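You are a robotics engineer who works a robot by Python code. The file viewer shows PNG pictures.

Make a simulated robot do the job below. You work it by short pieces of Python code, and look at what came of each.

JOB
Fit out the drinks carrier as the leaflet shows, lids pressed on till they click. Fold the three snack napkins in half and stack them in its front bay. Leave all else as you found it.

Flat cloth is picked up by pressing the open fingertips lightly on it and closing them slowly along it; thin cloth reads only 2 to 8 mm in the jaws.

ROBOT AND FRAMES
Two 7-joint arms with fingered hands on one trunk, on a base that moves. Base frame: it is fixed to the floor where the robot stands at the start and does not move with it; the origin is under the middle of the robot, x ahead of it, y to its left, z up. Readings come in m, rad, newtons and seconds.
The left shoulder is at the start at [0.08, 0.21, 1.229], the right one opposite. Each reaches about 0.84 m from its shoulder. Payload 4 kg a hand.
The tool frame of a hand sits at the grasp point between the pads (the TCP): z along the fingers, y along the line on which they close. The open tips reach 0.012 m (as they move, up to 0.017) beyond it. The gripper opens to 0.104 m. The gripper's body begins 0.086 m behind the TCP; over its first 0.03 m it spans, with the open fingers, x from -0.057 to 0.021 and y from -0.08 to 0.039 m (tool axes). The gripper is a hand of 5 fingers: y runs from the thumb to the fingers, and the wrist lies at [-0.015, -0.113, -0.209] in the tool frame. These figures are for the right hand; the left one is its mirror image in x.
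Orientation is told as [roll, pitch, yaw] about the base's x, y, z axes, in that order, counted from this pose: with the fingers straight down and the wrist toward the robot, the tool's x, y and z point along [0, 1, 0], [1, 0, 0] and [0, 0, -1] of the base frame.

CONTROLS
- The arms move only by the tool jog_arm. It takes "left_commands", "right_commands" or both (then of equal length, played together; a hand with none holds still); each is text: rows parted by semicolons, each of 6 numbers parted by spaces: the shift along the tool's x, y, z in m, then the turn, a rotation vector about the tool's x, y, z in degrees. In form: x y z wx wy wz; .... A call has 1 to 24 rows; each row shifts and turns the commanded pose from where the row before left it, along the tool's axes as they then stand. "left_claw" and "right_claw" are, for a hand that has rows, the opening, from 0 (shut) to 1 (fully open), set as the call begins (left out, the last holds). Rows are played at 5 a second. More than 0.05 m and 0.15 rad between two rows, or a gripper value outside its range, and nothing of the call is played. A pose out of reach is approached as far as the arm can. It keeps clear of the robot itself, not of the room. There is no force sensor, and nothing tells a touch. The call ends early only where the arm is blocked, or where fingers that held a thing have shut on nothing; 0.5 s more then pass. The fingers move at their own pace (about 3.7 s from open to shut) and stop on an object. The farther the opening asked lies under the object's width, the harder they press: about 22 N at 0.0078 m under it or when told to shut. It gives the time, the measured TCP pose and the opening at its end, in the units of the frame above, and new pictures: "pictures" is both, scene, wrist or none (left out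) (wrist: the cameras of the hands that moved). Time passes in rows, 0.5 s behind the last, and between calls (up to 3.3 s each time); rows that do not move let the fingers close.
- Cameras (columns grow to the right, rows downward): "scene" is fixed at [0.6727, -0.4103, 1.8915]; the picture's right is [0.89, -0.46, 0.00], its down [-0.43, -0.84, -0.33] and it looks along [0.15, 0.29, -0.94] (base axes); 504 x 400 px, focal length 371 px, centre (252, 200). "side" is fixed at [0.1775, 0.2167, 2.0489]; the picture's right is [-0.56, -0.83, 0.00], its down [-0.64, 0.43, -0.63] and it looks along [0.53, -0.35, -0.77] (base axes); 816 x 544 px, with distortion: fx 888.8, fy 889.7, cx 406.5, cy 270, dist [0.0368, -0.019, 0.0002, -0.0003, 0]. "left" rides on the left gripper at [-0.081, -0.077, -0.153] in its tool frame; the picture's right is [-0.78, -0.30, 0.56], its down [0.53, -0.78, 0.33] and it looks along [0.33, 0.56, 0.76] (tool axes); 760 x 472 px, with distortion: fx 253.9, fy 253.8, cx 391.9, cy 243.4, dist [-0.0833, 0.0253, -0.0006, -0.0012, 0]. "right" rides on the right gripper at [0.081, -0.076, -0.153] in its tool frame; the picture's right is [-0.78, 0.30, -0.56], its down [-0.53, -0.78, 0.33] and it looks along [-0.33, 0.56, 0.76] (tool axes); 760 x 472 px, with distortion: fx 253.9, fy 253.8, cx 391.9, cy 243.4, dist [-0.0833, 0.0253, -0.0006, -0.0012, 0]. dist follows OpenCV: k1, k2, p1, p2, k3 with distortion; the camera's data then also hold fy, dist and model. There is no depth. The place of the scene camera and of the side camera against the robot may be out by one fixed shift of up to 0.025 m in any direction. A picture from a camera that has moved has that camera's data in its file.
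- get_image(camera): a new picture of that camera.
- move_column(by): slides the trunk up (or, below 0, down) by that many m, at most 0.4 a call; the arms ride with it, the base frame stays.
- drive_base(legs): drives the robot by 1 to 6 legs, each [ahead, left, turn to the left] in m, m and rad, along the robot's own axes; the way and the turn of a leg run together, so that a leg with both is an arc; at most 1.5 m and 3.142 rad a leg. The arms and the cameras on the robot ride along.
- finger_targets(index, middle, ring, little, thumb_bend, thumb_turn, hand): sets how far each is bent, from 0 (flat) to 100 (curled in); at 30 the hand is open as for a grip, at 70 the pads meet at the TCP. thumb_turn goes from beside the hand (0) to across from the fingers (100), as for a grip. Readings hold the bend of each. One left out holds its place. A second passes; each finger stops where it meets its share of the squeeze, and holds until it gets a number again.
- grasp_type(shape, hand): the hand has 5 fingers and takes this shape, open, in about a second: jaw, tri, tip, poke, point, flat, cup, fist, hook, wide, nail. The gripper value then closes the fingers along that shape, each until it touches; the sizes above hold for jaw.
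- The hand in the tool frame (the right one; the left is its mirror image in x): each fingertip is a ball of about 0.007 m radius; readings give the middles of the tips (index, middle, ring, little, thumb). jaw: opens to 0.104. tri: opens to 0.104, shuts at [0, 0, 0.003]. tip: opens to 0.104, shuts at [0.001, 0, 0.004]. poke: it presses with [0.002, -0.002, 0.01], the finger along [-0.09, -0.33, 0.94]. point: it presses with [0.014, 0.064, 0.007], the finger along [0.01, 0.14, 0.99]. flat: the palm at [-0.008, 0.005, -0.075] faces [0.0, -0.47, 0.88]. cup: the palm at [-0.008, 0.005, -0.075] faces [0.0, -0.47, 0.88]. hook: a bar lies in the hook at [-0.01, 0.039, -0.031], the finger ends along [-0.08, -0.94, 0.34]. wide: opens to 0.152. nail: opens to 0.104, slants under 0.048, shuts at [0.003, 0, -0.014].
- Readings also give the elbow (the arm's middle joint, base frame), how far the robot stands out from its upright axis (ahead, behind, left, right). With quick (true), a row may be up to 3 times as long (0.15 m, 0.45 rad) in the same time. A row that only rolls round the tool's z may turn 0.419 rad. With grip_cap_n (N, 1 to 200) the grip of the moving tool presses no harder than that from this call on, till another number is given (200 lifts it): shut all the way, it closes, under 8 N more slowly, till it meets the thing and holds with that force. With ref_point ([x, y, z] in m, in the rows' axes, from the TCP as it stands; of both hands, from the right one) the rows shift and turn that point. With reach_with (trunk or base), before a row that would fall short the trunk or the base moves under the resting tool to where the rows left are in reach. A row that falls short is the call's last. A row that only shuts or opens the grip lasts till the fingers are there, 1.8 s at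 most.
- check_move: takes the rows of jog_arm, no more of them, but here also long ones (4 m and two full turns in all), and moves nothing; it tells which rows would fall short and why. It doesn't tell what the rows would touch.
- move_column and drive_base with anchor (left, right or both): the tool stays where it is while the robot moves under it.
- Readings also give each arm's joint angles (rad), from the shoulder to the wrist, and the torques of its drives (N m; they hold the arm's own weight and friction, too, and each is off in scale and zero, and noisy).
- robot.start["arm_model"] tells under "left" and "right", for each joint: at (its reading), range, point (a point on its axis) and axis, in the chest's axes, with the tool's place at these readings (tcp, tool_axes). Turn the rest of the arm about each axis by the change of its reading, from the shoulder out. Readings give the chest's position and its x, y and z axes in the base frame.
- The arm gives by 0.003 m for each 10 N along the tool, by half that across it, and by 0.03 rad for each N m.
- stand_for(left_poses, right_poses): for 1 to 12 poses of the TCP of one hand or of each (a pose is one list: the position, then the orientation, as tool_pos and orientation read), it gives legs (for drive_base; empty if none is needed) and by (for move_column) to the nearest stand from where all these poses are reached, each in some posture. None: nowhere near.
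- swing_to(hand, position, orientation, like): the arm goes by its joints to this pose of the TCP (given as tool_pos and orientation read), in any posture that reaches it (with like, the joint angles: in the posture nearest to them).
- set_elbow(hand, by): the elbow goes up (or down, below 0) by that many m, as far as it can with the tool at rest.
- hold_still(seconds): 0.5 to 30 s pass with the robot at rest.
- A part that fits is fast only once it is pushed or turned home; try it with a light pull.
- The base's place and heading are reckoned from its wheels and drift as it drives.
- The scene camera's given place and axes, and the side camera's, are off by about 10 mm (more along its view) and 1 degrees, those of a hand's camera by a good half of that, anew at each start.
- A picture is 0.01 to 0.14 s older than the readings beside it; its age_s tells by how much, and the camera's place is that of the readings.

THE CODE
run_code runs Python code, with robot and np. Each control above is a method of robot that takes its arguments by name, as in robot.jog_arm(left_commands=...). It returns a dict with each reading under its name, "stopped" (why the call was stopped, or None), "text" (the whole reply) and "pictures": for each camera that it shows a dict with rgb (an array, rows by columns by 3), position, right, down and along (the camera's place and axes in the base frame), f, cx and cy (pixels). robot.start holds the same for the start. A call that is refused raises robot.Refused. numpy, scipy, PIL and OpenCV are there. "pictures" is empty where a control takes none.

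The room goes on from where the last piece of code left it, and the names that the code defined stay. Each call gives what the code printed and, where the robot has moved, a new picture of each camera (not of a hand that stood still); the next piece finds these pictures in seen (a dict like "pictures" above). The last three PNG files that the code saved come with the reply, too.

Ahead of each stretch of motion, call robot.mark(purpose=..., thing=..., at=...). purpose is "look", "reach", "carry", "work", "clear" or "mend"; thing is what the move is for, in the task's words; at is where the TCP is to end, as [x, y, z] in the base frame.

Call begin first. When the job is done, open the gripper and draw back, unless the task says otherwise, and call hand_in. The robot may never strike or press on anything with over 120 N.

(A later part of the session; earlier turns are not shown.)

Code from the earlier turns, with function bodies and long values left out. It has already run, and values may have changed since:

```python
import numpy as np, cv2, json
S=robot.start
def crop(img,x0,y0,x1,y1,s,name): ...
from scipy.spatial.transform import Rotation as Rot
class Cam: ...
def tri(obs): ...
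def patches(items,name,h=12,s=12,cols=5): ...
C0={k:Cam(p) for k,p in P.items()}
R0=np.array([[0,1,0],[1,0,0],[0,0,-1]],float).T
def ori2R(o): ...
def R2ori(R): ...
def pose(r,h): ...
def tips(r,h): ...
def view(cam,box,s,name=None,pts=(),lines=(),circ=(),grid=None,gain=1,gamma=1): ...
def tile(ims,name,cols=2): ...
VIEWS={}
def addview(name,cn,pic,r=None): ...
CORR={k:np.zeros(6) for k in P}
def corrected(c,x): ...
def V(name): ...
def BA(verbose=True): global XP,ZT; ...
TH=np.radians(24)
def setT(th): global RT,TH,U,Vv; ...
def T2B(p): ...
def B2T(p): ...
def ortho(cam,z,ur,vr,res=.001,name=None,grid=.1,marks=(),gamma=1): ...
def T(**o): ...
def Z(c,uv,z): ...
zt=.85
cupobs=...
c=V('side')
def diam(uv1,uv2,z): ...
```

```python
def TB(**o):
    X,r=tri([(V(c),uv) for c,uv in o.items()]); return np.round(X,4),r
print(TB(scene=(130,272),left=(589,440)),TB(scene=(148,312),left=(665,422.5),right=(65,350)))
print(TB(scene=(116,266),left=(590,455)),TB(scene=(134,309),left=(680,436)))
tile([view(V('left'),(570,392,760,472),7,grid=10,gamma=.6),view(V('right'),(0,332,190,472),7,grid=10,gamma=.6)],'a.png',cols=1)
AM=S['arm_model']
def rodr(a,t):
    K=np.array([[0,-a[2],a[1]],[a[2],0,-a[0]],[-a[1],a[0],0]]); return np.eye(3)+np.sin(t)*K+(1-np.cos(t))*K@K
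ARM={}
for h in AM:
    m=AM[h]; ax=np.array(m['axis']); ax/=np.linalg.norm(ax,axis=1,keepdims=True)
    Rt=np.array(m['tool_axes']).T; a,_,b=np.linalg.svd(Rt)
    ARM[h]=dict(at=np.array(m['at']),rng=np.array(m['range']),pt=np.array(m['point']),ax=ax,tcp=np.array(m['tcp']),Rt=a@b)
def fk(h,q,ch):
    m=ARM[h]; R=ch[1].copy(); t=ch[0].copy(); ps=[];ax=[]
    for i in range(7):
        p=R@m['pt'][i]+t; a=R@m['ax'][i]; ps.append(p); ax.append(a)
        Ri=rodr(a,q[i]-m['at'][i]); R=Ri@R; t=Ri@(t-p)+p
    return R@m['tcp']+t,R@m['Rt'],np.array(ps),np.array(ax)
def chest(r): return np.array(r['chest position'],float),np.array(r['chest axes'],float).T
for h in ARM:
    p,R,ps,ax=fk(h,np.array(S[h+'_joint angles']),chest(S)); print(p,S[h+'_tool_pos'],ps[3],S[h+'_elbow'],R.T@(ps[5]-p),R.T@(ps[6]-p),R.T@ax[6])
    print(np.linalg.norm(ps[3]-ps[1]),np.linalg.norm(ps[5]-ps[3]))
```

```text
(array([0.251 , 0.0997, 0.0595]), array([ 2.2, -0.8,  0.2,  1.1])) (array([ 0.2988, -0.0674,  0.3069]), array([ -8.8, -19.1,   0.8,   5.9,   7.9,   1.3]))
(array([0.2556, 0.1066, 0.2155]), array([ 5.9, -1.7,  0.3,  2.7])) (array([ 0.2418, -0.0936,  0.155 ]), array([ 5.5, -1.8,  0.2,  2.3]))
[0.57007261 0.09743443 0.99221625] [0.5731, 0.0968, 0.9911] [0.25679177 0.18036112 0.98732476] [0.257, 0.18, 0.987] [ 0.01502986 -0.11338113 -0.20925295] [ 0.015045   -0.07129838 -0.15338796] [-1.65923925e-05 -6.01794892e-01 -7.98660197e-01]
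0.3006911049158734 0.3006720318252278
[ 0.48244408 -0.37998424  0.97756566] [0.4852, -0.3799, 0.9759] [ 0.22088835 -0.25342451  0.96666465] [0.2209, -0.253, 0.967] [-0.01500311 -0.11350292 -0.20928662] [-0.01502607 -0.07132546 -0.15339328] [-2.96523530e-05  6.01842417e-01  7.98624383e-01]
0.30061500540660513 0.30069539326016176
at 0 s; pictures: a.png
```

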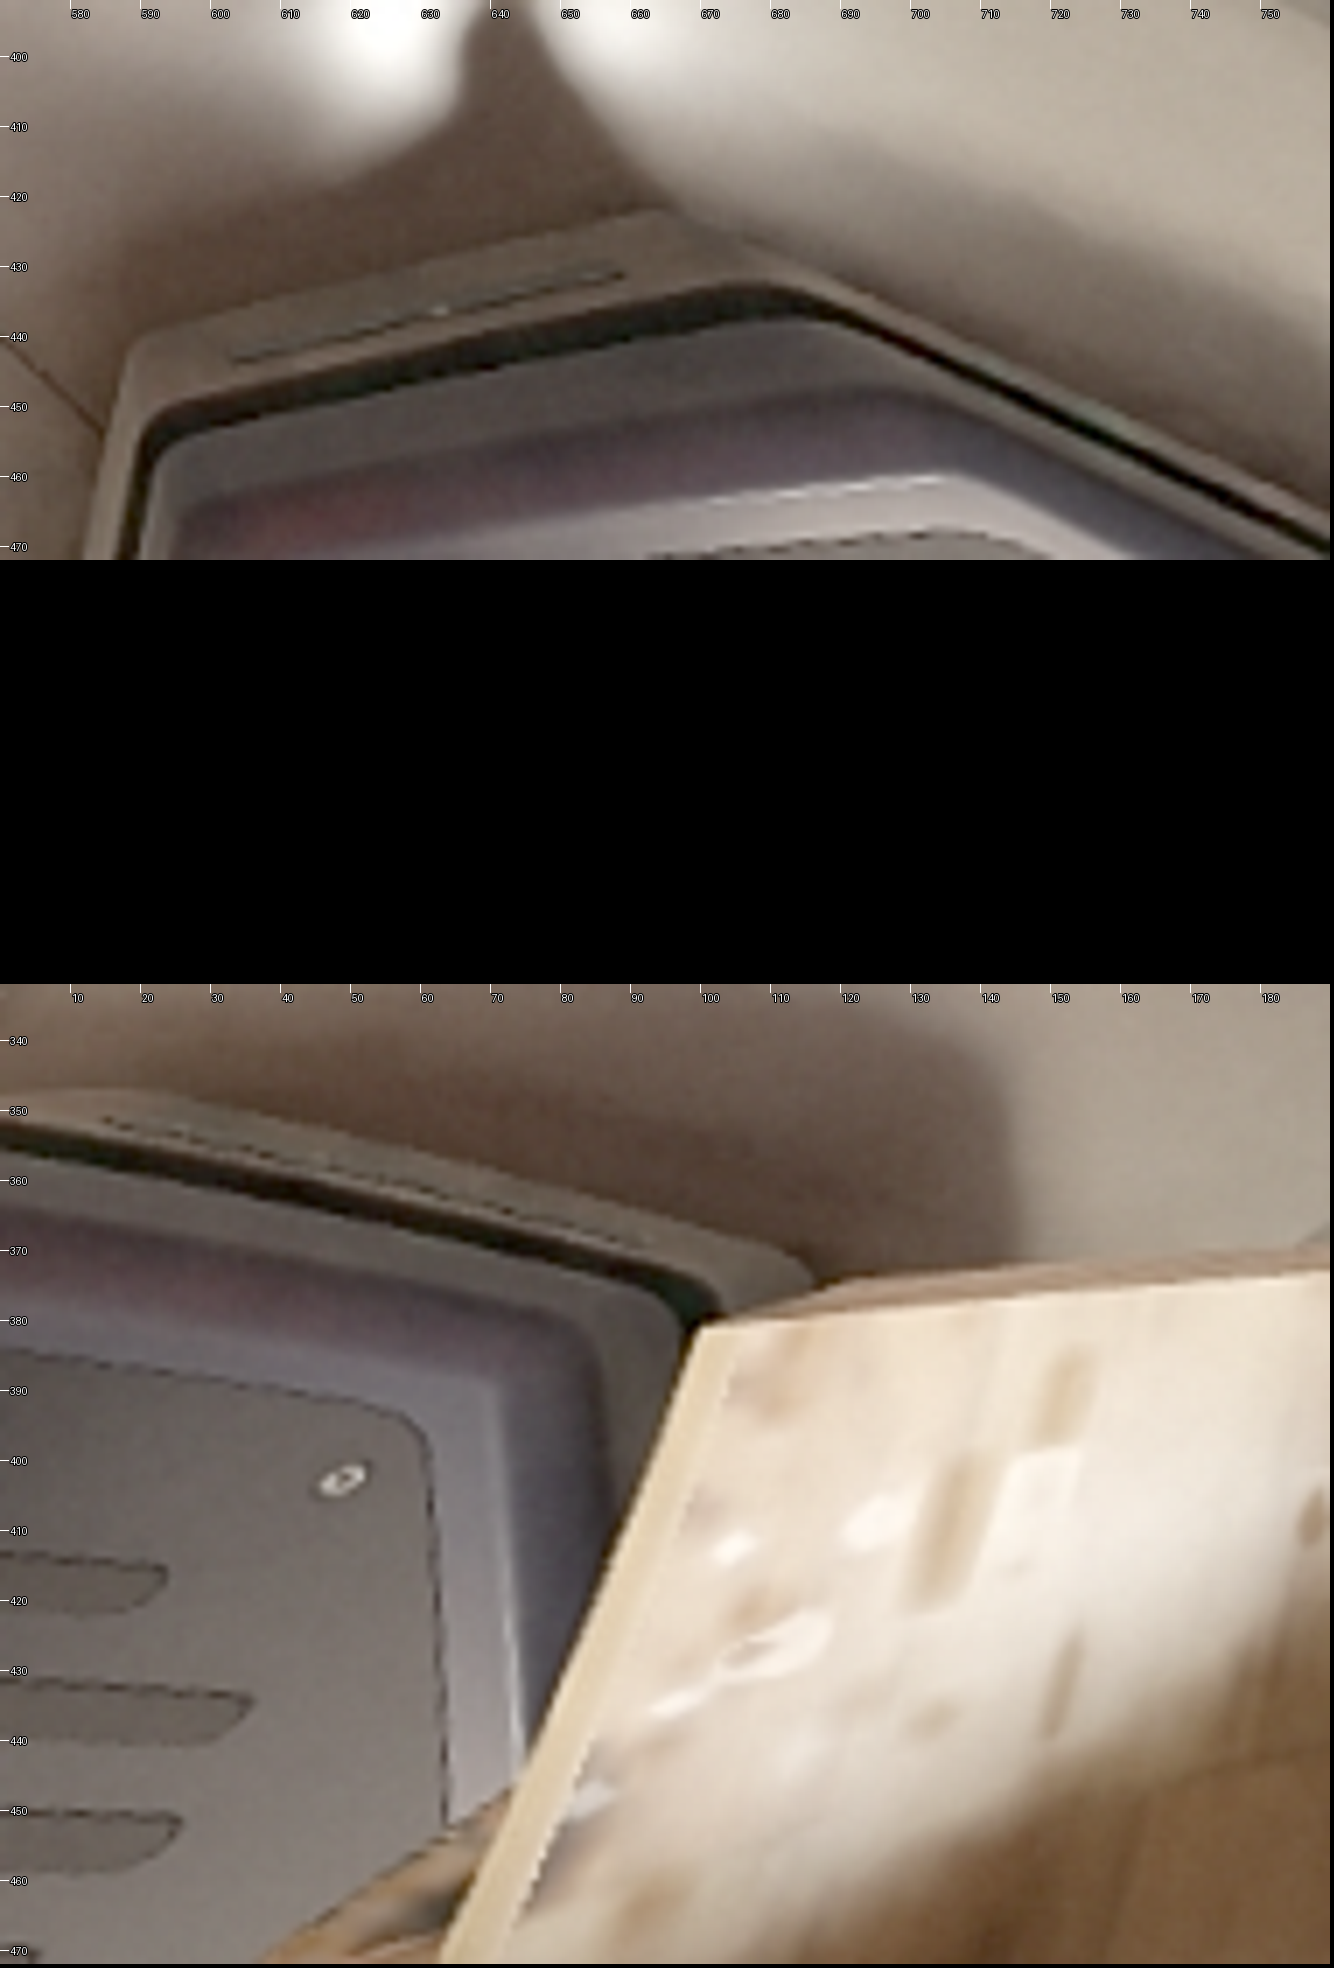

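```python
def Rz(a): return Rot.from_euler('z',a).as_matrix()
def RH(phi,tau=0,pitch=0):
    """tool axes in the base frame. phi: heading of the closing line (thumb->fingers) in table axes, deg; tau: lean of z toward tool +x; pitch: lean of z toward tool +y"""
    return Rz(TH+np.radians(phi))@R0@Rot.from_euler('y',tau,degrees=True).as_matrix()@Rot.from_euler('x',-pitch,degrees=True).as_matrix()
def chest_at(u,v,psi,z): 
    R=Rz(TH+np.radians(psi)); return T2B([u,v,z])+R@[0.006,-0.001,0],R
def ik(h,p,R,ch,q0,qref=None,it=60):
    q=np.array(q0,float); lo,hi=ARM[h]['rng'].T; lo=lo+.03; hi=hi-.03
    for k in range(it):
        pp,RR,ps,ax=fk(h,q,ch); e=np.r_[p-pp,.3*Rot.from_matrix(R@RR.T).as_rotvec()]
        if np.linalg.norm(e)<2e-4 and k>2: break
        J=np.r_[np.cross(ax,pp-ps).T,.3*ax.T]
        w=np.ones(7)
        for rep in range(3):
            Jw=J*w; Ji=Jw.T@np.linalg.inv(Jw@Jw.T+1e-4*np.eye(6)); dq=w*(Ji@e)
            if qref is not None: dq+=w*((np.eye(7)-Ji@Jw)@(.1*(qref-q)))
            bad=((q+dq>hi)&(dq>0))|((q+dq<lo)&(dq<0))
            if not (bad&(w>0)).any(): break
            w[bad]=0
        dq*=min(1,.2/(abs(dq).max()+1e-9)); q=np.clip(q+dq,lo,hi)
    return q,np.linalg.norm(e)
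BOX={'shelf':((.808,-.712,1.11),(1.07,-.229,1.135)),'leaf':((.835,-.70,1.13),(1.07,-.25,1.22)),'leaf2':((.88,-.70,1.2),(1.07,-.25,1.5)),'table':((.433,-.985,.76),(1.03,.125,.8)),'cab':((.385,.215,0),(1.1,.9,2)),'wall':((1.045,-2,0),(1.2,1,2)),'rwall':((-1,-1.2,0),(1.2,-1.0,2)),'counter':((-.5,-1,0),(.23,-.385,.915)),'kettle':((-.2,-1,0),(.19,-.5,1.2)),'back':((1.007,-.243,.8),(1.016,.1,.93)),'carrier':((.758,-.243,.8),(1.016,.1,.85)),'cups':((.815,-.615,.8),(.925,-.29,.89))}
def bodies(h,q,ch):
    p,R,ps,ax=fk(h,q,ch); s=1 if h=='right' else -1; B=[]
    for t in(-.02,.02): B.append(('elbow',ps[3]+t*ax[3],.05))
    for t in(.3,.55,.8): B.append(('fore',ps[3]+t*(ps[5]-ps[3]),.042)); B.append(('upper',ps[1]+t*(ps[3]-ps[1]),.05))
    for t in(-.018,.018): B.append(('wrist',ps[5]+t*ax[5],.044))
    B.append(('link',ps[6],.042)); B.append(('cam',p+R@[s*.085,-.08,-.16],.026)); B.append(('palm',p+R@[-s*.017,-.025,-.105],.045))
    return B
def clear(h,q,ch,skip=()):
    best=[]
    for n,c,r in bodies(h,q,ch):
        c=B2T(c)
        for b,(lo,hi) in BOX.items():
            if b in skip: continue
            best.append((round(float(np.linalg.norm(np.maximum(0,np.maximum(np.array(lo)-c,c-np.array(hi))))-r),3),n,b))
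    return min(best)
def interp(a,b,n):
    rv=Rot.from_matrix(b[1]@a[1].T).as_rotvec()
    return [(a[0]+(b[0]-a[0])*t,Rot.from_rotvec(rv*t).as_matrix()@a[1]) for t in np.linspace(0,1,n+1)[1:]]
def W(u,v,z,phi,tau=0,pitch=0): return T2B([u,v,z]),RH(phi,tau,pitch)
def simpath(h,q,ch,ws,n=8,pr=True):
    cur=fk(h,q,ch)[:2]
    for lab,w in ws:
        worst=0;cl=(9,)
        for p,R in interp(cur,w,n):
            q,e=ik(h,p,R,ch,q); worst=max(worst,e); cl=min(cl,clear(h,q,ch))
        ps=fk(h,q,ch)[2]; cur=w
        if pr: print(f'{lab:8s} err {worst:.4f} d {np.linalg.norm(ps[5]-ps[1]):.3f} q',np.round(q,2),'elb',np.round(B2T(ps[3]),2),cl)
    return q
np.set_printoptions(linewidth=200,suppress=True)
STAND=(.20,-.07,45)
ch0=chest(S)
qr=simpath('right',np.array(S['right_joint angles']),ch0,[('anch',W(.55,-.60,.97,-60))])
ql=simpath('left',np.array(S['left_joint angles']),ch0,[('park',W(.58,.11,.93,-10))])
for t in np.linspace(0,1,11)[1:]:
    ch=chest_at(STAND[0]*t,STAND[1]*t,-24.85+t*(STAND[2]+24.85),1.229)
    qr,e1=ik('right',*W(.55,-.60,.97,-60),ch,qr); ql,e2=ik('left',*W(.58,.11,.93,-10),ch,ql)
    print(round(t,1),round(e1,4),np.round(qr,2),clear('right',qr,ch),round(e2,4),np.round(ql,2),clear('left',ql,ch))
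ch=chest_at(*STAND,1.17)
ws=[('pre',W(.61,-.809,.91,-90)),('long',W(.61,-.809,.865,-90)),('up',W(.61,-.80,.96,-90)),('mid',W(.72,-.45,.97,-50)),('mid2',W(.80,-.1,.96,0)),('above',W(.93,-.07,.93,0)),('in',W(.93,-.07,.87,0)),('out',W(.85,-.1,.93,-20)),('mid',W(.72,-.45,.93,-60)),
('s1',W(.708,-.756,.865,-90,15)),('up',W(.708,-.74,.95,-90,15)),('mid',W(.76,-.3,.96,-70,15)),('ab',W(.965,.011,.95,-90,15)),('slot1',W(.965,.011,.87,-90,15)),('mid',W(.76,-.3,.96,-70,15)),('s3',W(.509,-.756,.865,-90,0)),('mid',W(.76,-.3,.96,-70,0)),('ab',W(.965,-.154,.95,-90,0)),('slot3',W(.965,-.154,.87,-90,0))]
q=simpath('right',qr,ch,ws)
```

```text
anch     err 0.0000 d 0.574 q [ 0.06  1.25  0.12  0.47 -0.44 -1.15  0.54] elb [ 0.23 -0.35  1.12] (-0.041, 'wrist', 'kettle')
park     err 0.0000 d 0.323 q [ 0.27  0.36  0.14  1.87  0.05 -1.59 -0.15] elb [0.25 0.14 0.94] (0.009, 'wrist', 'cab')
0.1 0.0001 [ 0.17  1.04  0.17  0.87 -0.42 -1.31  0.42] (0.097, 'elbow', 'counter') 0.0 [ 0.17  0.35  0.08  1.88  0.04 -1.59 -0.1 ] (0.009, 'wrist', 'cab')
0.2 0.0 [ 0.29  0.91  0.22  1.13 -0.4  -1.41  0.31] (0.074, 'elbow', 'counter') 0.0 [ 0.08  0.35  0.01  1.87  0.04 -1.58 -0.06] (0.009, 'wrist', 'cab')
0.3 0.0 [ 0.42  0.81  0.28  1.33 -0.38 -1.48  0.21] (0.072, 'elbow', 'counter') 0.0 [-0.01  0.37 -0.06  1.85  0.04 -1.57 -0.03] (0.009, 'wrist', 'cab')
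0.4 0.0 [ 0.55  0.73  0.35  1.48 -0.36 -1.53  0.1 ] (0.085, 'elbow', 'counter') 0.0 [-0.09  0.38 -0.11  1.83  0.05 -1.57 -0.  ] (0.009, 'wrist', 'cab')
0.5 0.0 [ 0.69  0.68  0.42  1.61 -0.32 -1.57 -0.01] (0.109, 'elbow', 'counter') 0.0 [-0.17  0.4  -0.17  1.8   0.07 -1.56  0.01] (0.009, 'wrist', 'cab')
0.6 0.0 [ 0.85  0.64  0.51  1.69 -0.28 -1.6  -0.13] (0.128, 'elbow', 'table') 0.0 [-0.24  0.43 -0.22  1.78  0.09 -1.55  0.02] (0.009, 'fore', 'cab')
0.7 0.0 [ 1.01  0.63  0.59  1.75 -0.24 -1.62 -0.25] (0.121, 'elbow', 'table') 0.0 [-0.31  0.45 -0.26  1.75  0.12 -1.54  0.02] (0.009, 'fore', 'cab')
0.8 0.0 [ 1.19  0.64  0.67  1.77 -0.21 -1.65 -0.37] (0.123, 'elbow', 'table') 0.0 [-0.37  0.47 -0.3   1.72  0.15 -1.53  0.01] (0.009, 'wrist', 'cab')
0.9 0.0 [ 1.38  0.67  0.74  1.76 -0.19 -1.66 -0.5 ] (0.127, 'elbow', 'table') 0.0 [-0.43  0.49 -0.34  1.7   0.19 -1.51 -0.  ] (0.009, 'wrist', 'cab')
1.0 0.0 [ 1.57  0.72  0.79  1.72 -0.17 -1.67 -0.61] (0.135, 'elbow', 'table') 0.0 [-0.48  0.51 -0.37  1.67  0.23 -1.5  -0.03] (0.009, 'wrist', 'cab')
pre      err 0.0000 d 0.570 q [ 1.83  1.3   0.8   0.52 -0.88 -1.03  0.18] elb [ 0.56 -0.4   1.08] (0.086, 'elbow', 'table')
long     err 0.0000 d 0.575 q [ 1.84  1.26  0.91  0.46 -0.98 -0.92  0.21] elb [ 0.56 -0.4   1.07] (0.097, 'cam', 'shelf')
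up       err 0.0000 d 0.559 q [ 1.77  1.37  0.9   0.62 -0.97 -1.12  0.11] elb [ 0.58 -0.39  1.1 ] (0.087, 'cam', 'shelf')
mid      err 0.0000 d 0.312 q [ 0.78  0.95  0.99  1.92 -0.66 -1.69 -0.51] elb [ 0.64 -0.14  0.99] (0.048, 'cam', 'shelf')
mid2     err 0.0000 d 0.283 q [-0.06  0.74  0.85  2.03 -0.52 -1.8  -0.36] elb [ 0.52 -0.    0.94] (0.032, 'palm', 'shelf')
above    err 0.0000 d 0.417 q [ 0.1   0.92  0.8   1.47 -0.55 -1.46 -0.24] elb [ 0.58 -0.    0.98] (0.079, 'wrist', 'shelf')
in       err 0.0000 d 0.426 q [ 0.07  0.8   0.85  1.43 -0.48 -1.32 -0.21] elb [ 0.55 -0.01  0.95] (0.066, 'palm', 'back')
out      err 0.0000 d 0.343 q [-0.1   0.76  0.85  1.79 -0.75 -1.58  0.05] elb [0.52 0.   0.95] (0.079, 'palm', 'back')
mid      err 0.0000 d 0.316 q [ 0.67  0.84  1.07  1.9  -0.7  -1.54 -0.28] elb [ 0.62 -0.12  0.96] (0.02, 'cam', 'shelf')
s1       err 0.0000 d 0.546 q [ 1.58  1.19  1.09  0.73 -0.82 -0.9   0.18] elb [ 0.61 -0.34  1.05] (0.034, 'cam', 'shelf')
up       err 0.0000 d 0.521 q [ 1.5   1.29  1.06  0.91 -0.85 -1.1   0.14] elb [ 0.63 -0.33  1.08] (0.033, 'cam', 'shelf')
mid      err 0.0000 d 0.256 q [ 0.09  0.84  1.14  2.13 -0.92 -1.55  0.27] elb [ 0.56 -0.01  0.97] (0.014, 'cam', 'shelf')
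ab       err 0.0001 d 0.566 q [ 0.05  1.35  0.87  0.55 -1.54 -1.68  1.89] elb [0.61 0.05 1.09] (0.013, 'cam', 'wall')
slot1    err 0.0000 d 0.575 q [ 0.08  1.24  0.89  0.46 -1.52 -1.57  2.02] elb [0.61 0.03 1.06] (0.013, 'cam', 'wall')
mid      err 0.0000 d 0.256 q [ 0.08  0.86  1.15  2.13 -0.93 -1.54  0.26] elb [ 0.56 -0.    0.97] (0.015, 'cam', 'shelf')
s3       err 0.0000 d 0.499 q [ 1.71  1.1   1.1   1.05 -0.76 -1.07 -0.27] elb [ 0.58 -0.36  1.03] (0.033, 'cam', 'shelf')
mid      err 0.0000 d 0.302 q [ 0.16  0.86  0.97  1.95 -1.17 -1.65  0.27] elb [ 0.58 -0.02  0.97] (-0.004, 'cam', 'shelf')
ab       err 0.0000 d 0.556 q [ 0.33  1.32  0.82  0.65 -1.47 -1.73  1.43] elb [ 0.66 -0.02  1.08] (-0.026, 'cam', 'wall')
slot3    err 0.0000 d 0.563 q [ 0.35  1.21  0.86  0.58 -1.43 -1.61  1.55] elb [ 0.65 -0.03  1.05] (-0.026, 'cam', 'wall')
at 0 s; pictures: none, as the robot has not moved
```

```python
tile([view(V('side'),(330,0,400,180),4,grid=20),view(V('scene'),(430,170,504,260),8,grid=10),view(V('right'),(440,0,560,100),6,grid=10),view(V('scene'),(130,0,200,70),9,grid=10),view(V('left'),(0,230,200,320),3.5,grid=20),view(V('side'),(716,330,816,544),3.4,grid=20)],'a.png',cols=3)
def vline(obs):
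    A=[];b=[]
    for c,uv in obs:
        c=V(c); d=B2T(c.ray(uv)[0])[:2]; n=np.array([-d[1],d[0]]); n/=np.linalg.norm(n); A.append(n); b.append(n@B2T(c.pos)[:2])
    x=np.linalg.lstsq(np.array(A),np.array(b),rcond=None)[0]; return x,np.array(A)@x-b
print(vline([('side',(356,60)),('scene',(485,218)),('right',(500,42))]))
print(vline([('scene',(171,35)),('left',(0,257)),('left',(150,281))]))
```

```text
(array([ 1.02714783, -0.98074799]), array([-0.00144586, -0.00425499,  0.00558618]))
(array([1.03548141, 0.19244449]), array([ 0.00000058,  0.0002646 , -0.00026515]))
at 0 s; pictures: none, as the robot has not moved
```

View /workdir/runs/start0/a.png

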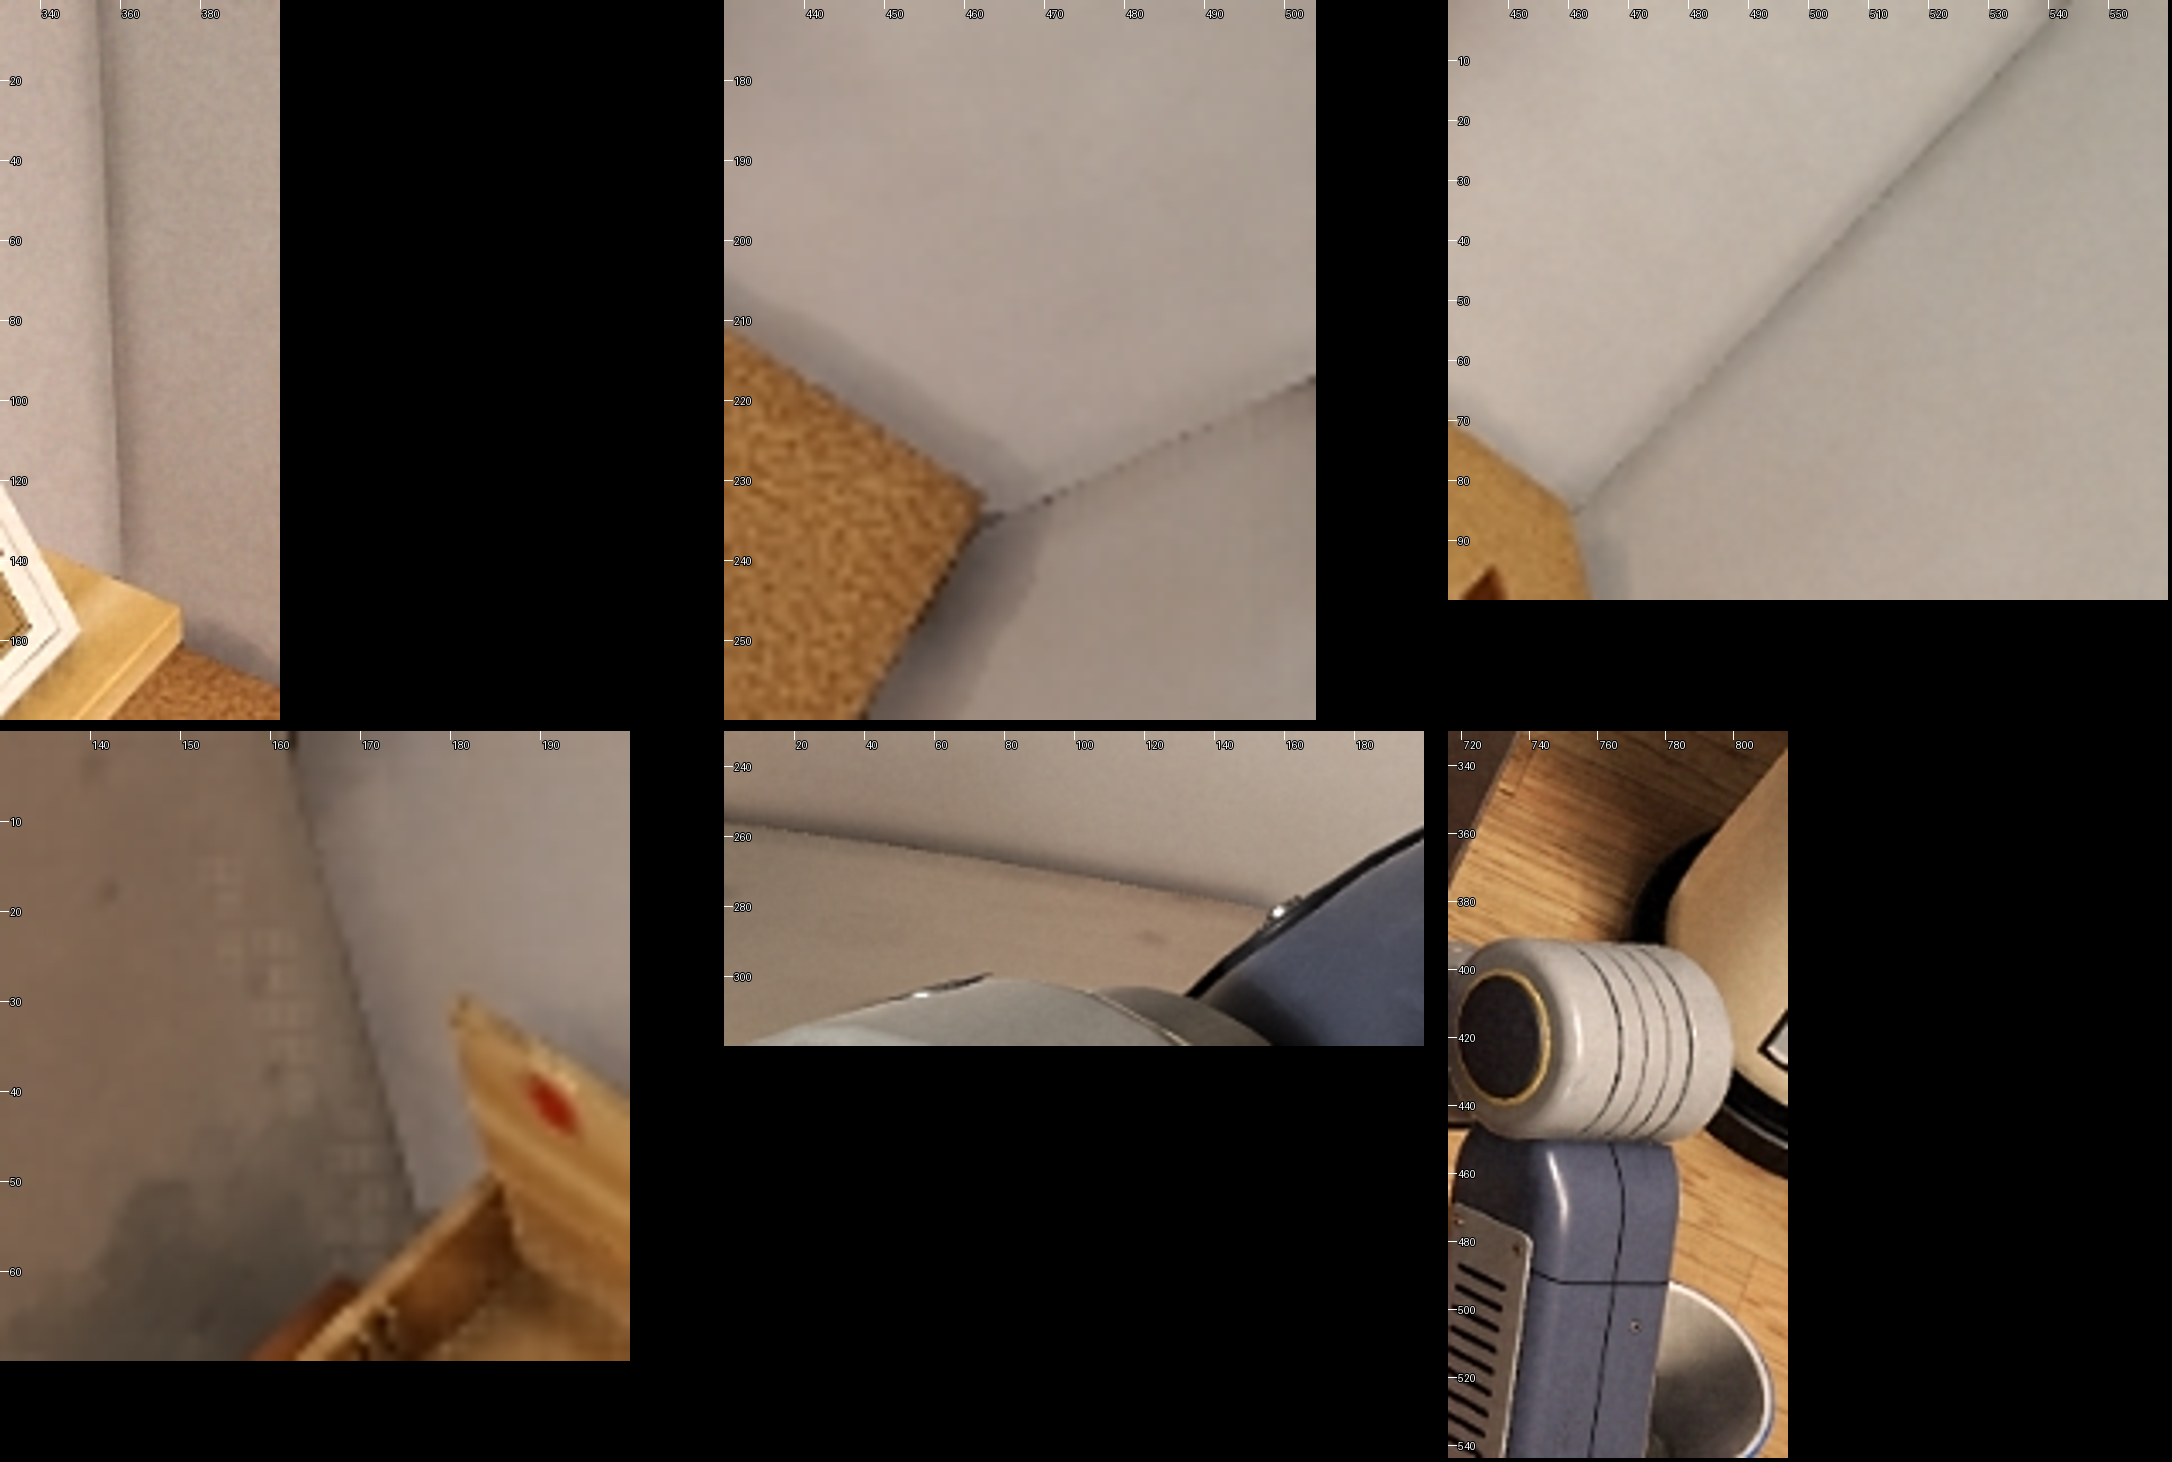

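```python
print(vline([('side',(357.5,70)),('scene',(487.5,224.3)),('scene',(504,217.2)),('right',(500,45)),('right',(532,12))]))
print(vline([('scene',(171,35)),('scene',(162.2,1)),('left',(1,256.5)),('left',(150,280.5))]))
print(Z('side',[(778,526),(811,526),(795,496)],1.0))
```

```text
(array([ 1.04461242, -1.00678994]), array([-0.00028716, -0.00080703, -0.00018646,  0.00028152,  0.00097787]))
(array([1.03704949, 0.19236765]), array([-0.00131543,  0.00132487,  0.00021681, -0.00022682]))
[[ 0.087  -0.5193  1.    ]
 [ 0.0522 -0.5412  1.    ]
 [ 0.0804 -0.5709  1.    ]]
at 0 s; pictures: none, as the robot has not moved
```

```python
BOX['cab']=((.385,.19,0),(1.1,.9,2)); BOX['wall']=((1.038,-2,0),(1.2,1,2)); BOX['kettle']=((-.2,-1,0),(.16,-.5,1.05))
LAST=S; STANDI=0; G={0:np.zeros(3)}   # odometry error per stand: true = Rz(g2)*(told-c)+c+g01
GC=T2B([.7,-.3,0])
def toTrue(p,R,g=None):
    g=G[STANDI] if g is None else g; Q=Rz(g[2]); return Q@(p-GC)+GC+[g[0],g[1],0],Q@R
def toTold(p,R):
    g=G[STANDI]; Q=Rz(-g[2]); return Q@(p-GC-[g[0],g[1],0])+GC,Q@R
CMD={h:pose(S,h) for h in('left','right')}
def dist(a,b): return np.linalg.norm(b[0]-a[0]),np.linalg.norm(Rot.from_matrix(b[1]@a[1].T).as_rotvec())
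def lerp(a,b,t): return a[0]+(b[0]-a[0])*t,Rot.from_rotvec(Rot.from_matrix(b[1]@a[1].T).as_rotvec()*t).as_matrix()@a[1]
def dense(ws,blend=.05):
    out=[ws[0]]; cur=ws[0]
    bl=blend if hasattr(blend,'__len__') else [blend]*len(ws)
    for i in range(1,len(ws)):
        if i<len(ws)-1:
            l0=max(dist(ws[i-1],ws[i])[0],1e-6); l1=max(dist(ws[i],ws[i+1])[0],1e-6); b=bl[i-1]
            a=lerp(ws[i],ws[i-1],min(.5 if i>1 else .9,b/l0)); c=lerp(ws[i],ws[i+1],min(.5 if i<len(ws)-2 else .9,b/l1))
            out+=[lerp(cur,a,t) for t in np.linspace(0,1,21)[1:]]
            out+=[lerp(lerp(a,ws[i],t),lerp(ws[i],c,t),t) for t in np.linspace(0,1,21)[1:]]; cur=c
        else: out+=[lerp(cur,ws[i],t) for t in np.linspace(0,1,21)[1:]]
    return out
def sample(D,v=.045,w=.135,n=None,ramp=(2.5,3)):
    ds=np.array([max(dist(D[i],D[i+1])[0]/v,dist(D[i],D[i+1])[1]/w,1e-9) for i in range(len(D)-1)]); s=np.r_[0,np.cumsum(ds)]
    def prof(N):
        k=np.arange(N)+.5; return np.minimum(1,np.minimum(k/ramp[0] if ramp[0] else 9,(N-k)/ramp[1] if ramp[1] else 9))*np.ones(N)
    if n is None:
        n=1
        while prof(n).sum()<s[-1]: n+=1
    c=np.cumsum(prof(n)); c=c/c[-1]*s[-1]; out=[]
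    for x in c:
        i=min(max(np.searchsorted(s,x)-1,0),len(D)-2); out.append(lerp(D[i],D[i+1],min(1,(x-s[i])/ds[i])))
    return out
def rows_of(cur,poses):
    rs=[]
    for p,R in poses:
        rs.append(np.r_[cur[1].T@(p-cur[0]),np.degrees(Rot.from_matrix(cur[1].T@R).as_rotvec())]); cur=(p,R)
    return '; '.join(' '.join(f'{x:.5f}' for x in r) for r in rs)
def plan(ws,v=.045,w=.135,blend=.05,n=None,ramp=(2.5,3)):
    D={h:dense([CMD[h]]+[toTold(*x) for x in ws[h]],blend) for h in ws}
    N=n or max(len(sample(D[h],v,w,None,ramp)) for h in D)
    return {h:sample(D[h],v,w,N,ramp) for h in D}
def predict(pl,skip=()):
    c=chest(LAST); ct=toTrue(*c)
    for h in pl:
        q=np.array(LAST[h+'_joint angles']); worst=0; cl=(9,); 
        for i,x in enumerate(pl[h]):
            q,e=ik(h,*toTrue(*x),ct,q); worst=max(worst,e); cl=min(cl,clear(h,q,ct,skip)+(i,))
        ps=fk(h,q,ct)[2]; print(h,'rows',len(pl[h]),'ikerr',round(worst,4),'d',round(np.linalg.norm(ps[5]-ps[1]),3),'q',np.round(q,2),'clear',cl)
def check(pl):
    n=len(next(iter(pl.values()))); idx=np.unique(np.round(np.linspace(0,n-1,min(n,24))).astype(int))
    r=robot.check_move(**{h+'_commands':rows_of(CMD[h],[pl[h][i] for i in idx]) for h in pl}); print(r['text'][:900])
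def tpose(h,r=None):
    p,R=toTrue(*pose(r or LAST,h)); return B2T(p),RT.T@R
def report(r,hs=('right',)):
    for h in hs:
        p,R=pose(r,h); e=B2T(p-CMD[h][0]); er=B2T(np.degrees(Rot.from_matrix(R@CMD[h][1].T).as_rotvec()))
        print(h,'t',r['time_s'],'uvz',np.round(tpose(h,r)[0],4),'err mm',np.round(e*1000,1),'deg',np.round(er,2),'grip',r[h+'_grip_width'],'q',np.round(r[h+'_joint angles'],2),'elb',np.round(B2T(r[h+'_elbow']),2),'chest z',r['chest position'][2])
    if r['stopped']: print('STOPPED',r['stopped'])
def run(pl,claw=None,pics=None,**kw):
    global LAST
    n=len(next(iter(pl.values()))); k=(n+23)//24; cuts=np.round(np.linspace(0,n,k+1)).astype(int)
    for j in range(k):
        a={h+'_commands':rows_of(CMD[h],pl[h][cuts[j]:cuts[j+1]]) for h in pl}
        if claw and j==0: a.update({h+'_claw':c for h,c in claw.items()})
        if pics: a['pictures']=pics
        r=robot.jog_arm(**a,**kw); LAST=r
        for h in pl: CMD[h]=pl[h][cuts[j+1]-1]
        if r['stopped']: break
    report(r,tuple(pl)); return r
def mark(purpose,thing,w): robot.mark(purpose=purpose,thing=thing,at=[round(float(x),4) for x in toTold(*w)[0]])
wr=W(.555,-.60,.96,-60); wl=W(.585,.08,.90,0)
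pl=plan({'right':[wr],'left':[wl]}); predict(pl); check(pl)
STAND=(.195,-.09,40)
qr=simpath('right',np.array(S['right_joint angles']),ch0,[('anch',wr)]); ql=simpath('left',np.array(S['left_joint angles']),ch0,[('park',wl)])
for t in np.linspace(0,1,6)[1:]:
    ch=chest_at(STAND[0]*t,STAND[1]*t,-24.85+t*(STAND[2]+24.85),1.229)
    qr,e1=ik('right',*wr,ch,qr); ql,e2=ik('left',*wl,ch,ql)
    print(round(t,1),round(e1,4),np.round(qr,2),clear('right',qr,ch),round(e2,4),np.round(ql,2),clear('left',ql,ch))
```

```text
right rows 9 ikerr 0.0 d 0.579 q [ 0.06  1.27  0.12  0.41 -0.45 -1.11  0.57] clear (0.022, 'elbow', 'counter', 0)
left rows 9 ikerr 0.0 d 0.339 q [ 0.16  0.31  0.09  1.81 -0.13 -1.48  0.15] clear (0.033, 'wrist', 'cab', 8)
every row is in reach
left fingertips at the last pose, as now bent (base frame): [[0.551, 0.338, 0.897], [0.545, 0.354, 0.896], [0.539, 0.37, 0.9], [0.53, 0.382, 0.919], [0.443, 0.294, 0.898]]
right fingertips at the last pose, as now bent (base frame): [[0.806, -0.339, 0.958], [0.797, -0.354, 0.957], [0.787, -0.368, 0.961], [0.777, -0.379, 0.98], [0.707, -0.277, 0.959]]
anch     err 0.0001 d 0.579 q [ 0.06  1.26  0.12  0.41 -0.45 -1.11  0.57] elb [ 0.23 -0.35  1.12] (0.024, 'elbow', 'counter')
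park     err 0.0000 d 0.339 q [ 0.16  0.31  0.09  1.81 -0.13 -1.48  0.15] elb [0.23 0.14 0.94] (0.033, 'wrist', 'cab')
0.2 0.0 [ 0.26  0.91  0.21  1.09 -0.41 -1.38  0.34] (0.072, 'elbow', 'counter') 0.0 [-0.01  0.3  -0.03  1.81 -0.14 -1.48  0.21] (0.029, 'fore', 'cab')
0.4 0.0 [ 0.49  0.72  0.33  1.46 -0.37 -1.5   0.16] (0.074, 'elbow', 'counter') 0.0 [-0.15  0.33 -0.14  1.78 -0.12 -1.48  0.25] (0.023, 'fore', 'cab')
0.6 0.0001 [ 0.74  0.6   0.48  1.7  -0.3  -1.58 -0.05] (0.118, 'elbow', 'counter') 0.0 [-0.28  0.36 -0.23  1.75 -0.09 -1.47  0.26] (0.022, 'fore', 'cab')
0.8 0.0 [ 1.03  0.56  0.64  1.83 -0.21 -1.63 -0.27] (0.111, 'elbow', 'table') 0.0 [-0.39  0.39 -0.31  1.71 -0.03 -1.46  0.24] (0.025, 'fore', 'cab')
1.0 0.0 [ 1.37  0.6   0.79  1.85 -0.15 -1.68 -0.51] (0.116, 'elbow', 'table') 0.0 [-0.48  0.42 -0.38  1.69  0.04 -1.44  0.19] (0.031, 'fore', 'cab')
at 0 s; pictures: scene, side
```

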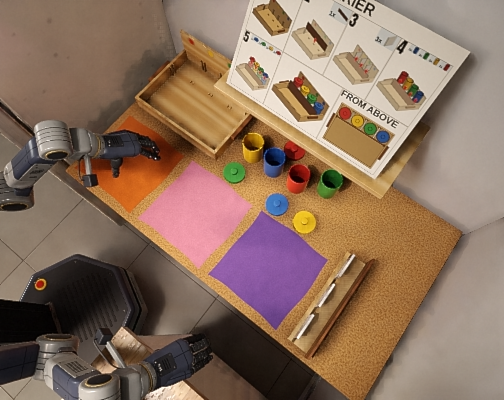

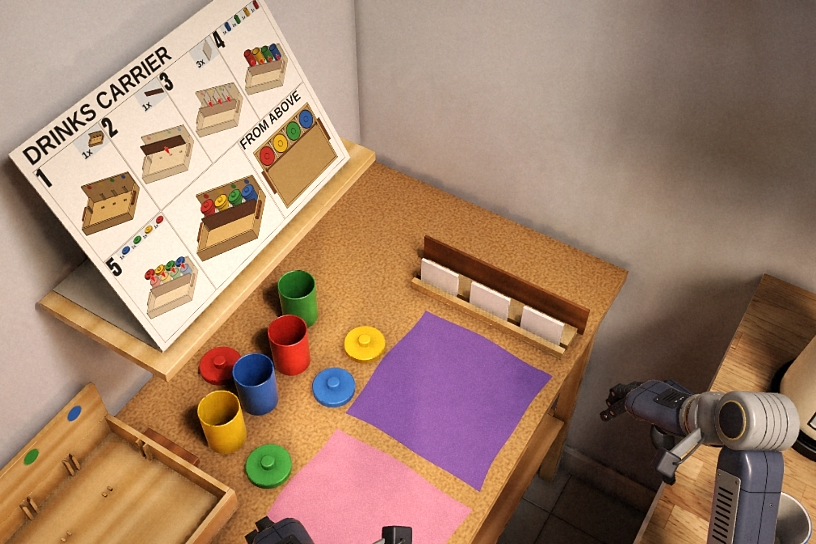

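```python
wr=W(.55,-.60,.96,-60); wl=W(.57,.04,.90,0)
pl=plan({'right':[wr],'left':[wl]}); predict(pl)
mark('reach','long divider',wr)
r=run(pl,pics='wrist')
R1=r; print(r['text'])
```

```text
right rows 9 ikerr 0.0 d 0.575 q [ 0.06  1.24  0.13  0.46 -0.44 -1.13  0.55] clear (0.022, 'elbow', 'counter', 0)
left rows 9 ikerr 0.0 d 0.335 q [ 0.07  0.29  0.04  1.83 -0.2  -1.5   0.27] clear (0.064, 'fore', 'cab', 8)
right t 3.0 uvz [ 0.5501 -0.5989  0.9612] err mm [0.1 1.1 1.2] deg [-0.16  0.04  0.26] grip 0.1038 q [ 0.06  1.22  0.12  0.51 -0.43 -1.16  0.54] elb [ 0.23 -0.35  1.11] chest z 1.2286
left t 3.0 uvz [0.569  0.0408 0.9001] err mm [-1.   0.8  0.1] deg [-0.   -0.17 -0.16] grip 0.1036 q [ 0.07  0.28  0.04  1.85 -0.2  -1.5   0.27] elb [0.22 0.13 0.94] chest z 1.2286
time_s: 3.0
left_tool_pos: [0.4992, 0.2761, 0.9001]
left_orientation: [0.0, -0.003, 0.431]
left_grip_width: 0.1036
left_shape: jaw
left_bend: [30.0, 30.0, 30.0, 30.0, 30.0, 97.0]
left_fingertips: [[-0.0055, 0.0574, 0.0034], [0.0106, 0.0588, 0.0042], [0.0282, 0.0598, -0.0001], [0.0428, 0.0571, -0.0188], [0.0002, -0.0585, 0.0022]]
left_joint angles: [0.066, 0.279, 0.045, 1.848, -0.202, -1.501, 0.267]
left_joint torques: [-0.69, 7.99, -0.81, 6.62, -0.1, 0.8, -0.23]
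left_elbow: [0.143, 0.213, 0.935]
right_tool_pos: [0.7509, -0.3123, 0.9612]
right_orientation: [-0.002, -0.002, -0.609]
right_grip_width: 0.1038
right_shape: jaw
right_bend: [30.0, 30.0, 30.0, 30.0, 30.0, 97.0]
right_fingertips: [[0.0064, 0.0578, 0.003], [-0.0114, 0.0592, 0.0038], [-0.0284, 0.0584, -0.0007], [-0.0428, 0.0569, -0.0189], [0.0008, -0.059, 0.0019]]
right_joint angles: [0.058, 1.218, 0.115, 0.511, -0.429, -1.155, 0.539]
right_joint torques: [-0.44, 17.87, -0.73, 5.85, -0.49, 0.78, 0.08]
right_elbow: [0.354, -0.223, 1.106]
left joints allow a turn about the tool's z of: [3.665, -3.142]
right joints allow a turn about the tool's z of: [0.349, -1.047]
trunk travel left (down, up): [-0.604, 0.236]
robot x, y, heading: [-0.0026, 0.0005, 0.0]
stands out: [0.81, 0.27, 0.35, 0.39]
chest position: [0.0038, -0.0001, 1.2286]
chest axes: [[1.0, 0.0, -0.0031], [0.0, 1.0, 0.0001], [0.0031, -0.0001, 1.0]]
at 3 s; pictures: scene, right, left, side
```

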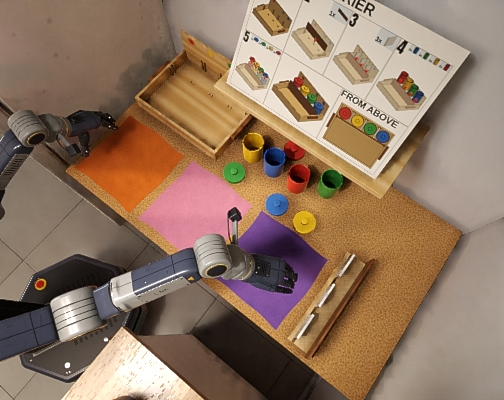

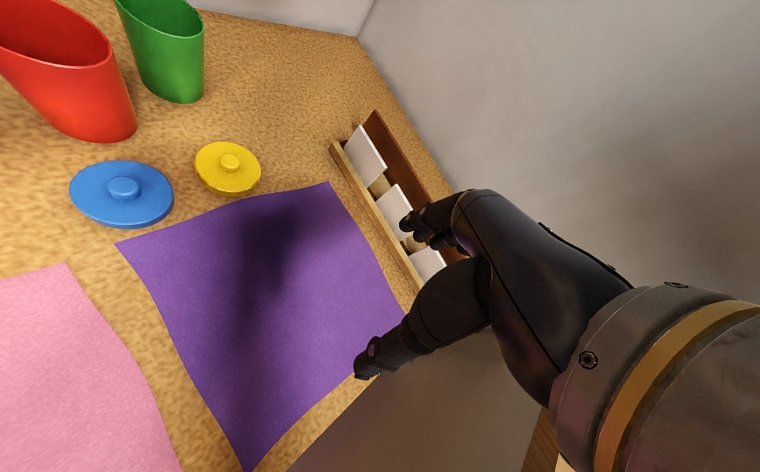

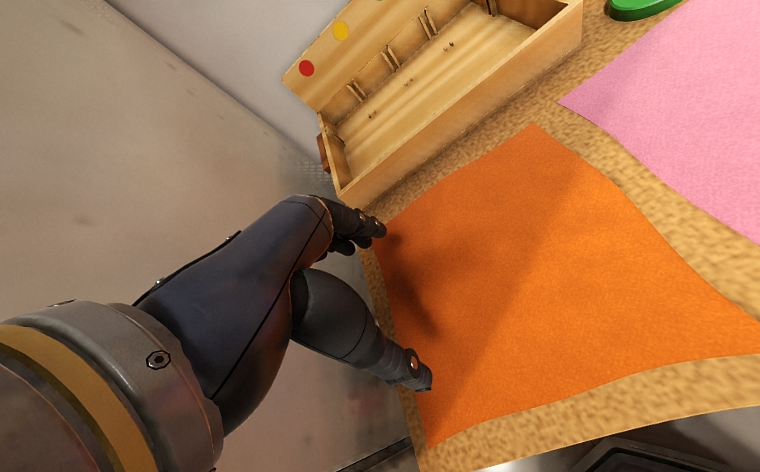

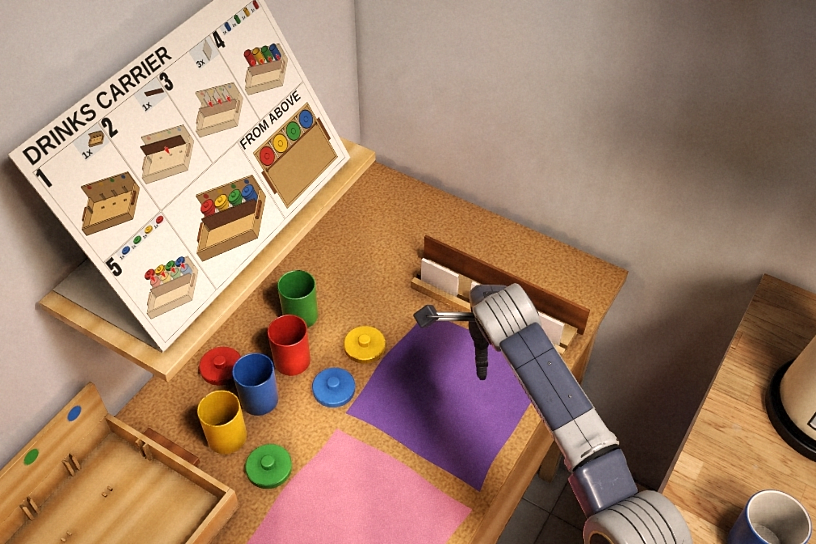

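```python
VIEWS={k:(v[0],v[1],0) for k,v in VIEWS.items()}; VN={k:np.zeros(6) for k in VIEWS}
def addview(name,cn,pic): VIEWS[name]=(cn,Cam(pic),STANDI); VN[name]=np.zeros(6)
def mkcam(cn,c,st,corr,g,vn):
    if cn in('scene','side'):
        c2=c.copy(); c2.pos=C0[cn].pos; c2.R=C0[cn].R; return corrected(c2,corr)
    c=corrected(c,corr); c.pos,c.R=toTrue(c.pos,c.R,g); return corrected(c,vn)
def V(name): cn,c,st=VIEWS[name]; return mkcam(cn,c,st,CORR[cn],G[st],VN[name])
def NV(cn,pic): return mkcam(cn,Cam(pic),STANDI,CORR[cn],G[STANDI],np.zeros(6))
addview('r1','right',R1['pictures']['right']); addview('l1','left',R1['pictures']['left'])
addview('side1','side',seen['side']); addview('scene1','scene',seen['scene'])
UR=(.43,1.03);VR=(-.99,.13)
def corkmap(name):
    c=V(name); im=np.array(ortho(c,ZT,UR,VR,.001,grid=None)); hsv=cv2.cvtColor(cv2.GaussianBlur(im,(0,0),1.5),cv2.COLOR_RGB2HSV)
    m=(hsv[...,0]>=10)&(hsv[...,0]<=23)&(hsv[...,1]>70)&(hsv[...,1]<205)&(hsv[...,2]>50)
    g=np.log(im.astype('f4').mean(2)+5); hp=cv2.GaussianBlur(g,(0,0),1.1)-cv2.GaussianBlur(g,(0,0),4)
    m=cv2.erode(m.astype('u1'),np.ones((9,9)))>0
    uu,vv=np.meshgrid(UR[1]-.0005-np.arange(m.shape[0])*.001,VR[1]-.0005-np.arange(m.shape[1])*.001,indexing='ij')
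    for u0,u1,v0,v1 in((.75,1.1,-.27,.2),(.44,.8,-.87,-.72)): m&=~((uu>u0)&(uu<u1)&(vv>v0)&(vv<v1))
    return c,np.clip(hp,-.08,.08)*m,m
MATCH={}
def match(a,b,hw=18,sr=9,thr=.5):
    ca,A,ma=corkmap(a); cb,B,mb=corkmap(b); out=[]
    for i in range(hw+sr,A.shape[0]-hw-sr,22):
        for j in range(hw+sr,A.shape[1]-hw-sr,22):
            sl=np.s_[i-hw:i+hw,j-hw:j+hw]
            if (ma[sl]&mb[sl]).mean()<.7: continue
            r=cv2.matchTemplate(B[i-hw-sr:i+hw+sr,j-hw-sr:j+hw+sr].astype('f4'),A[sl].astype('f4'),cv2.TM_CCOEFF_NORMED)
            y,x=np.unravel_index(r.argmax(),r.shape)
            if r.max()<thr or min(x,y)==0 or max(x,y)==2*sr: continue
            sub=lambda l,c,rr:(l-rr)/(2*(l-2*c+rr))
            dy=y-sr+sub(*r[y-1:y+2,x]); dx=x-sr+sub(*r[y,x-1:x+2])
            Xa=[UR[1]-i*.001,VR[1]-j*.001,ZT]; Xb=[Xa[0]-dy*.001,Xa[1]-dx*.001,ZT]
            out.append(np.r_[ca.proj(T2B(Xa))[0],cb.proj(T2B(Xb))[0],Xa[:2],-dy,-dx,r.max()])
    out=np.array(out)
    if len(out)>=4: MATCH[a,b]=out; print(a,b,len(out),'mean d',np.round(np.median(out[:,6:8],0),1),'sd',np.round(out[:,6:8].std(0),1))
    else: print(a,b,'few',len(out))
for a,b in(('side','r1'),('side','left'),('side','right'),('side1','l1'),('side','scene'),('left','r1'),('right','r1'),('left','l1'),('scene1','l1')): match(a,b)
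it=[]
for vn in('r1','l1'):
    c=V(vn)
    for k,X in XP.items():
        uv=c.proj(X)[0]
        if (X-c.pos)@c.R[:,2]>.03 and 3<uv[0]<757 and 3<uv[1]<469: it.append((c.rgb,uv,k+' '+vn))
patches(it,'a.png',h=12,s=11,cols=5)
view(V('l1'),(270,0,600,215),5,'b.png',grid=10)
```

```text
side r1 155 mean d [-4.6 -0.3] sd [0.9 1. ]
side left 53 mean d [ 0.  -0.2] sd [0.3 0.3]
side right 87 mean d [-2.8  0.6] sd [1.  1.1]
side1 l1 few 3
side scene 214 mean d [ 0.2 -0.2] sd [0.5 0.5]
left r1 28 mean d [-3.9 -1. ] sd [0.5 0.5]
right r1 112 mean d [-0.9 -1.7] sd [0.6 1.4]
left l1 6 mean d [ 0.7 -0.5] sd [0.  0.1]
scene1 l1 17 mean d [ 2. -0.] sd [0.2 0.3]
at 3 s; pictures: a.png, b.png
```

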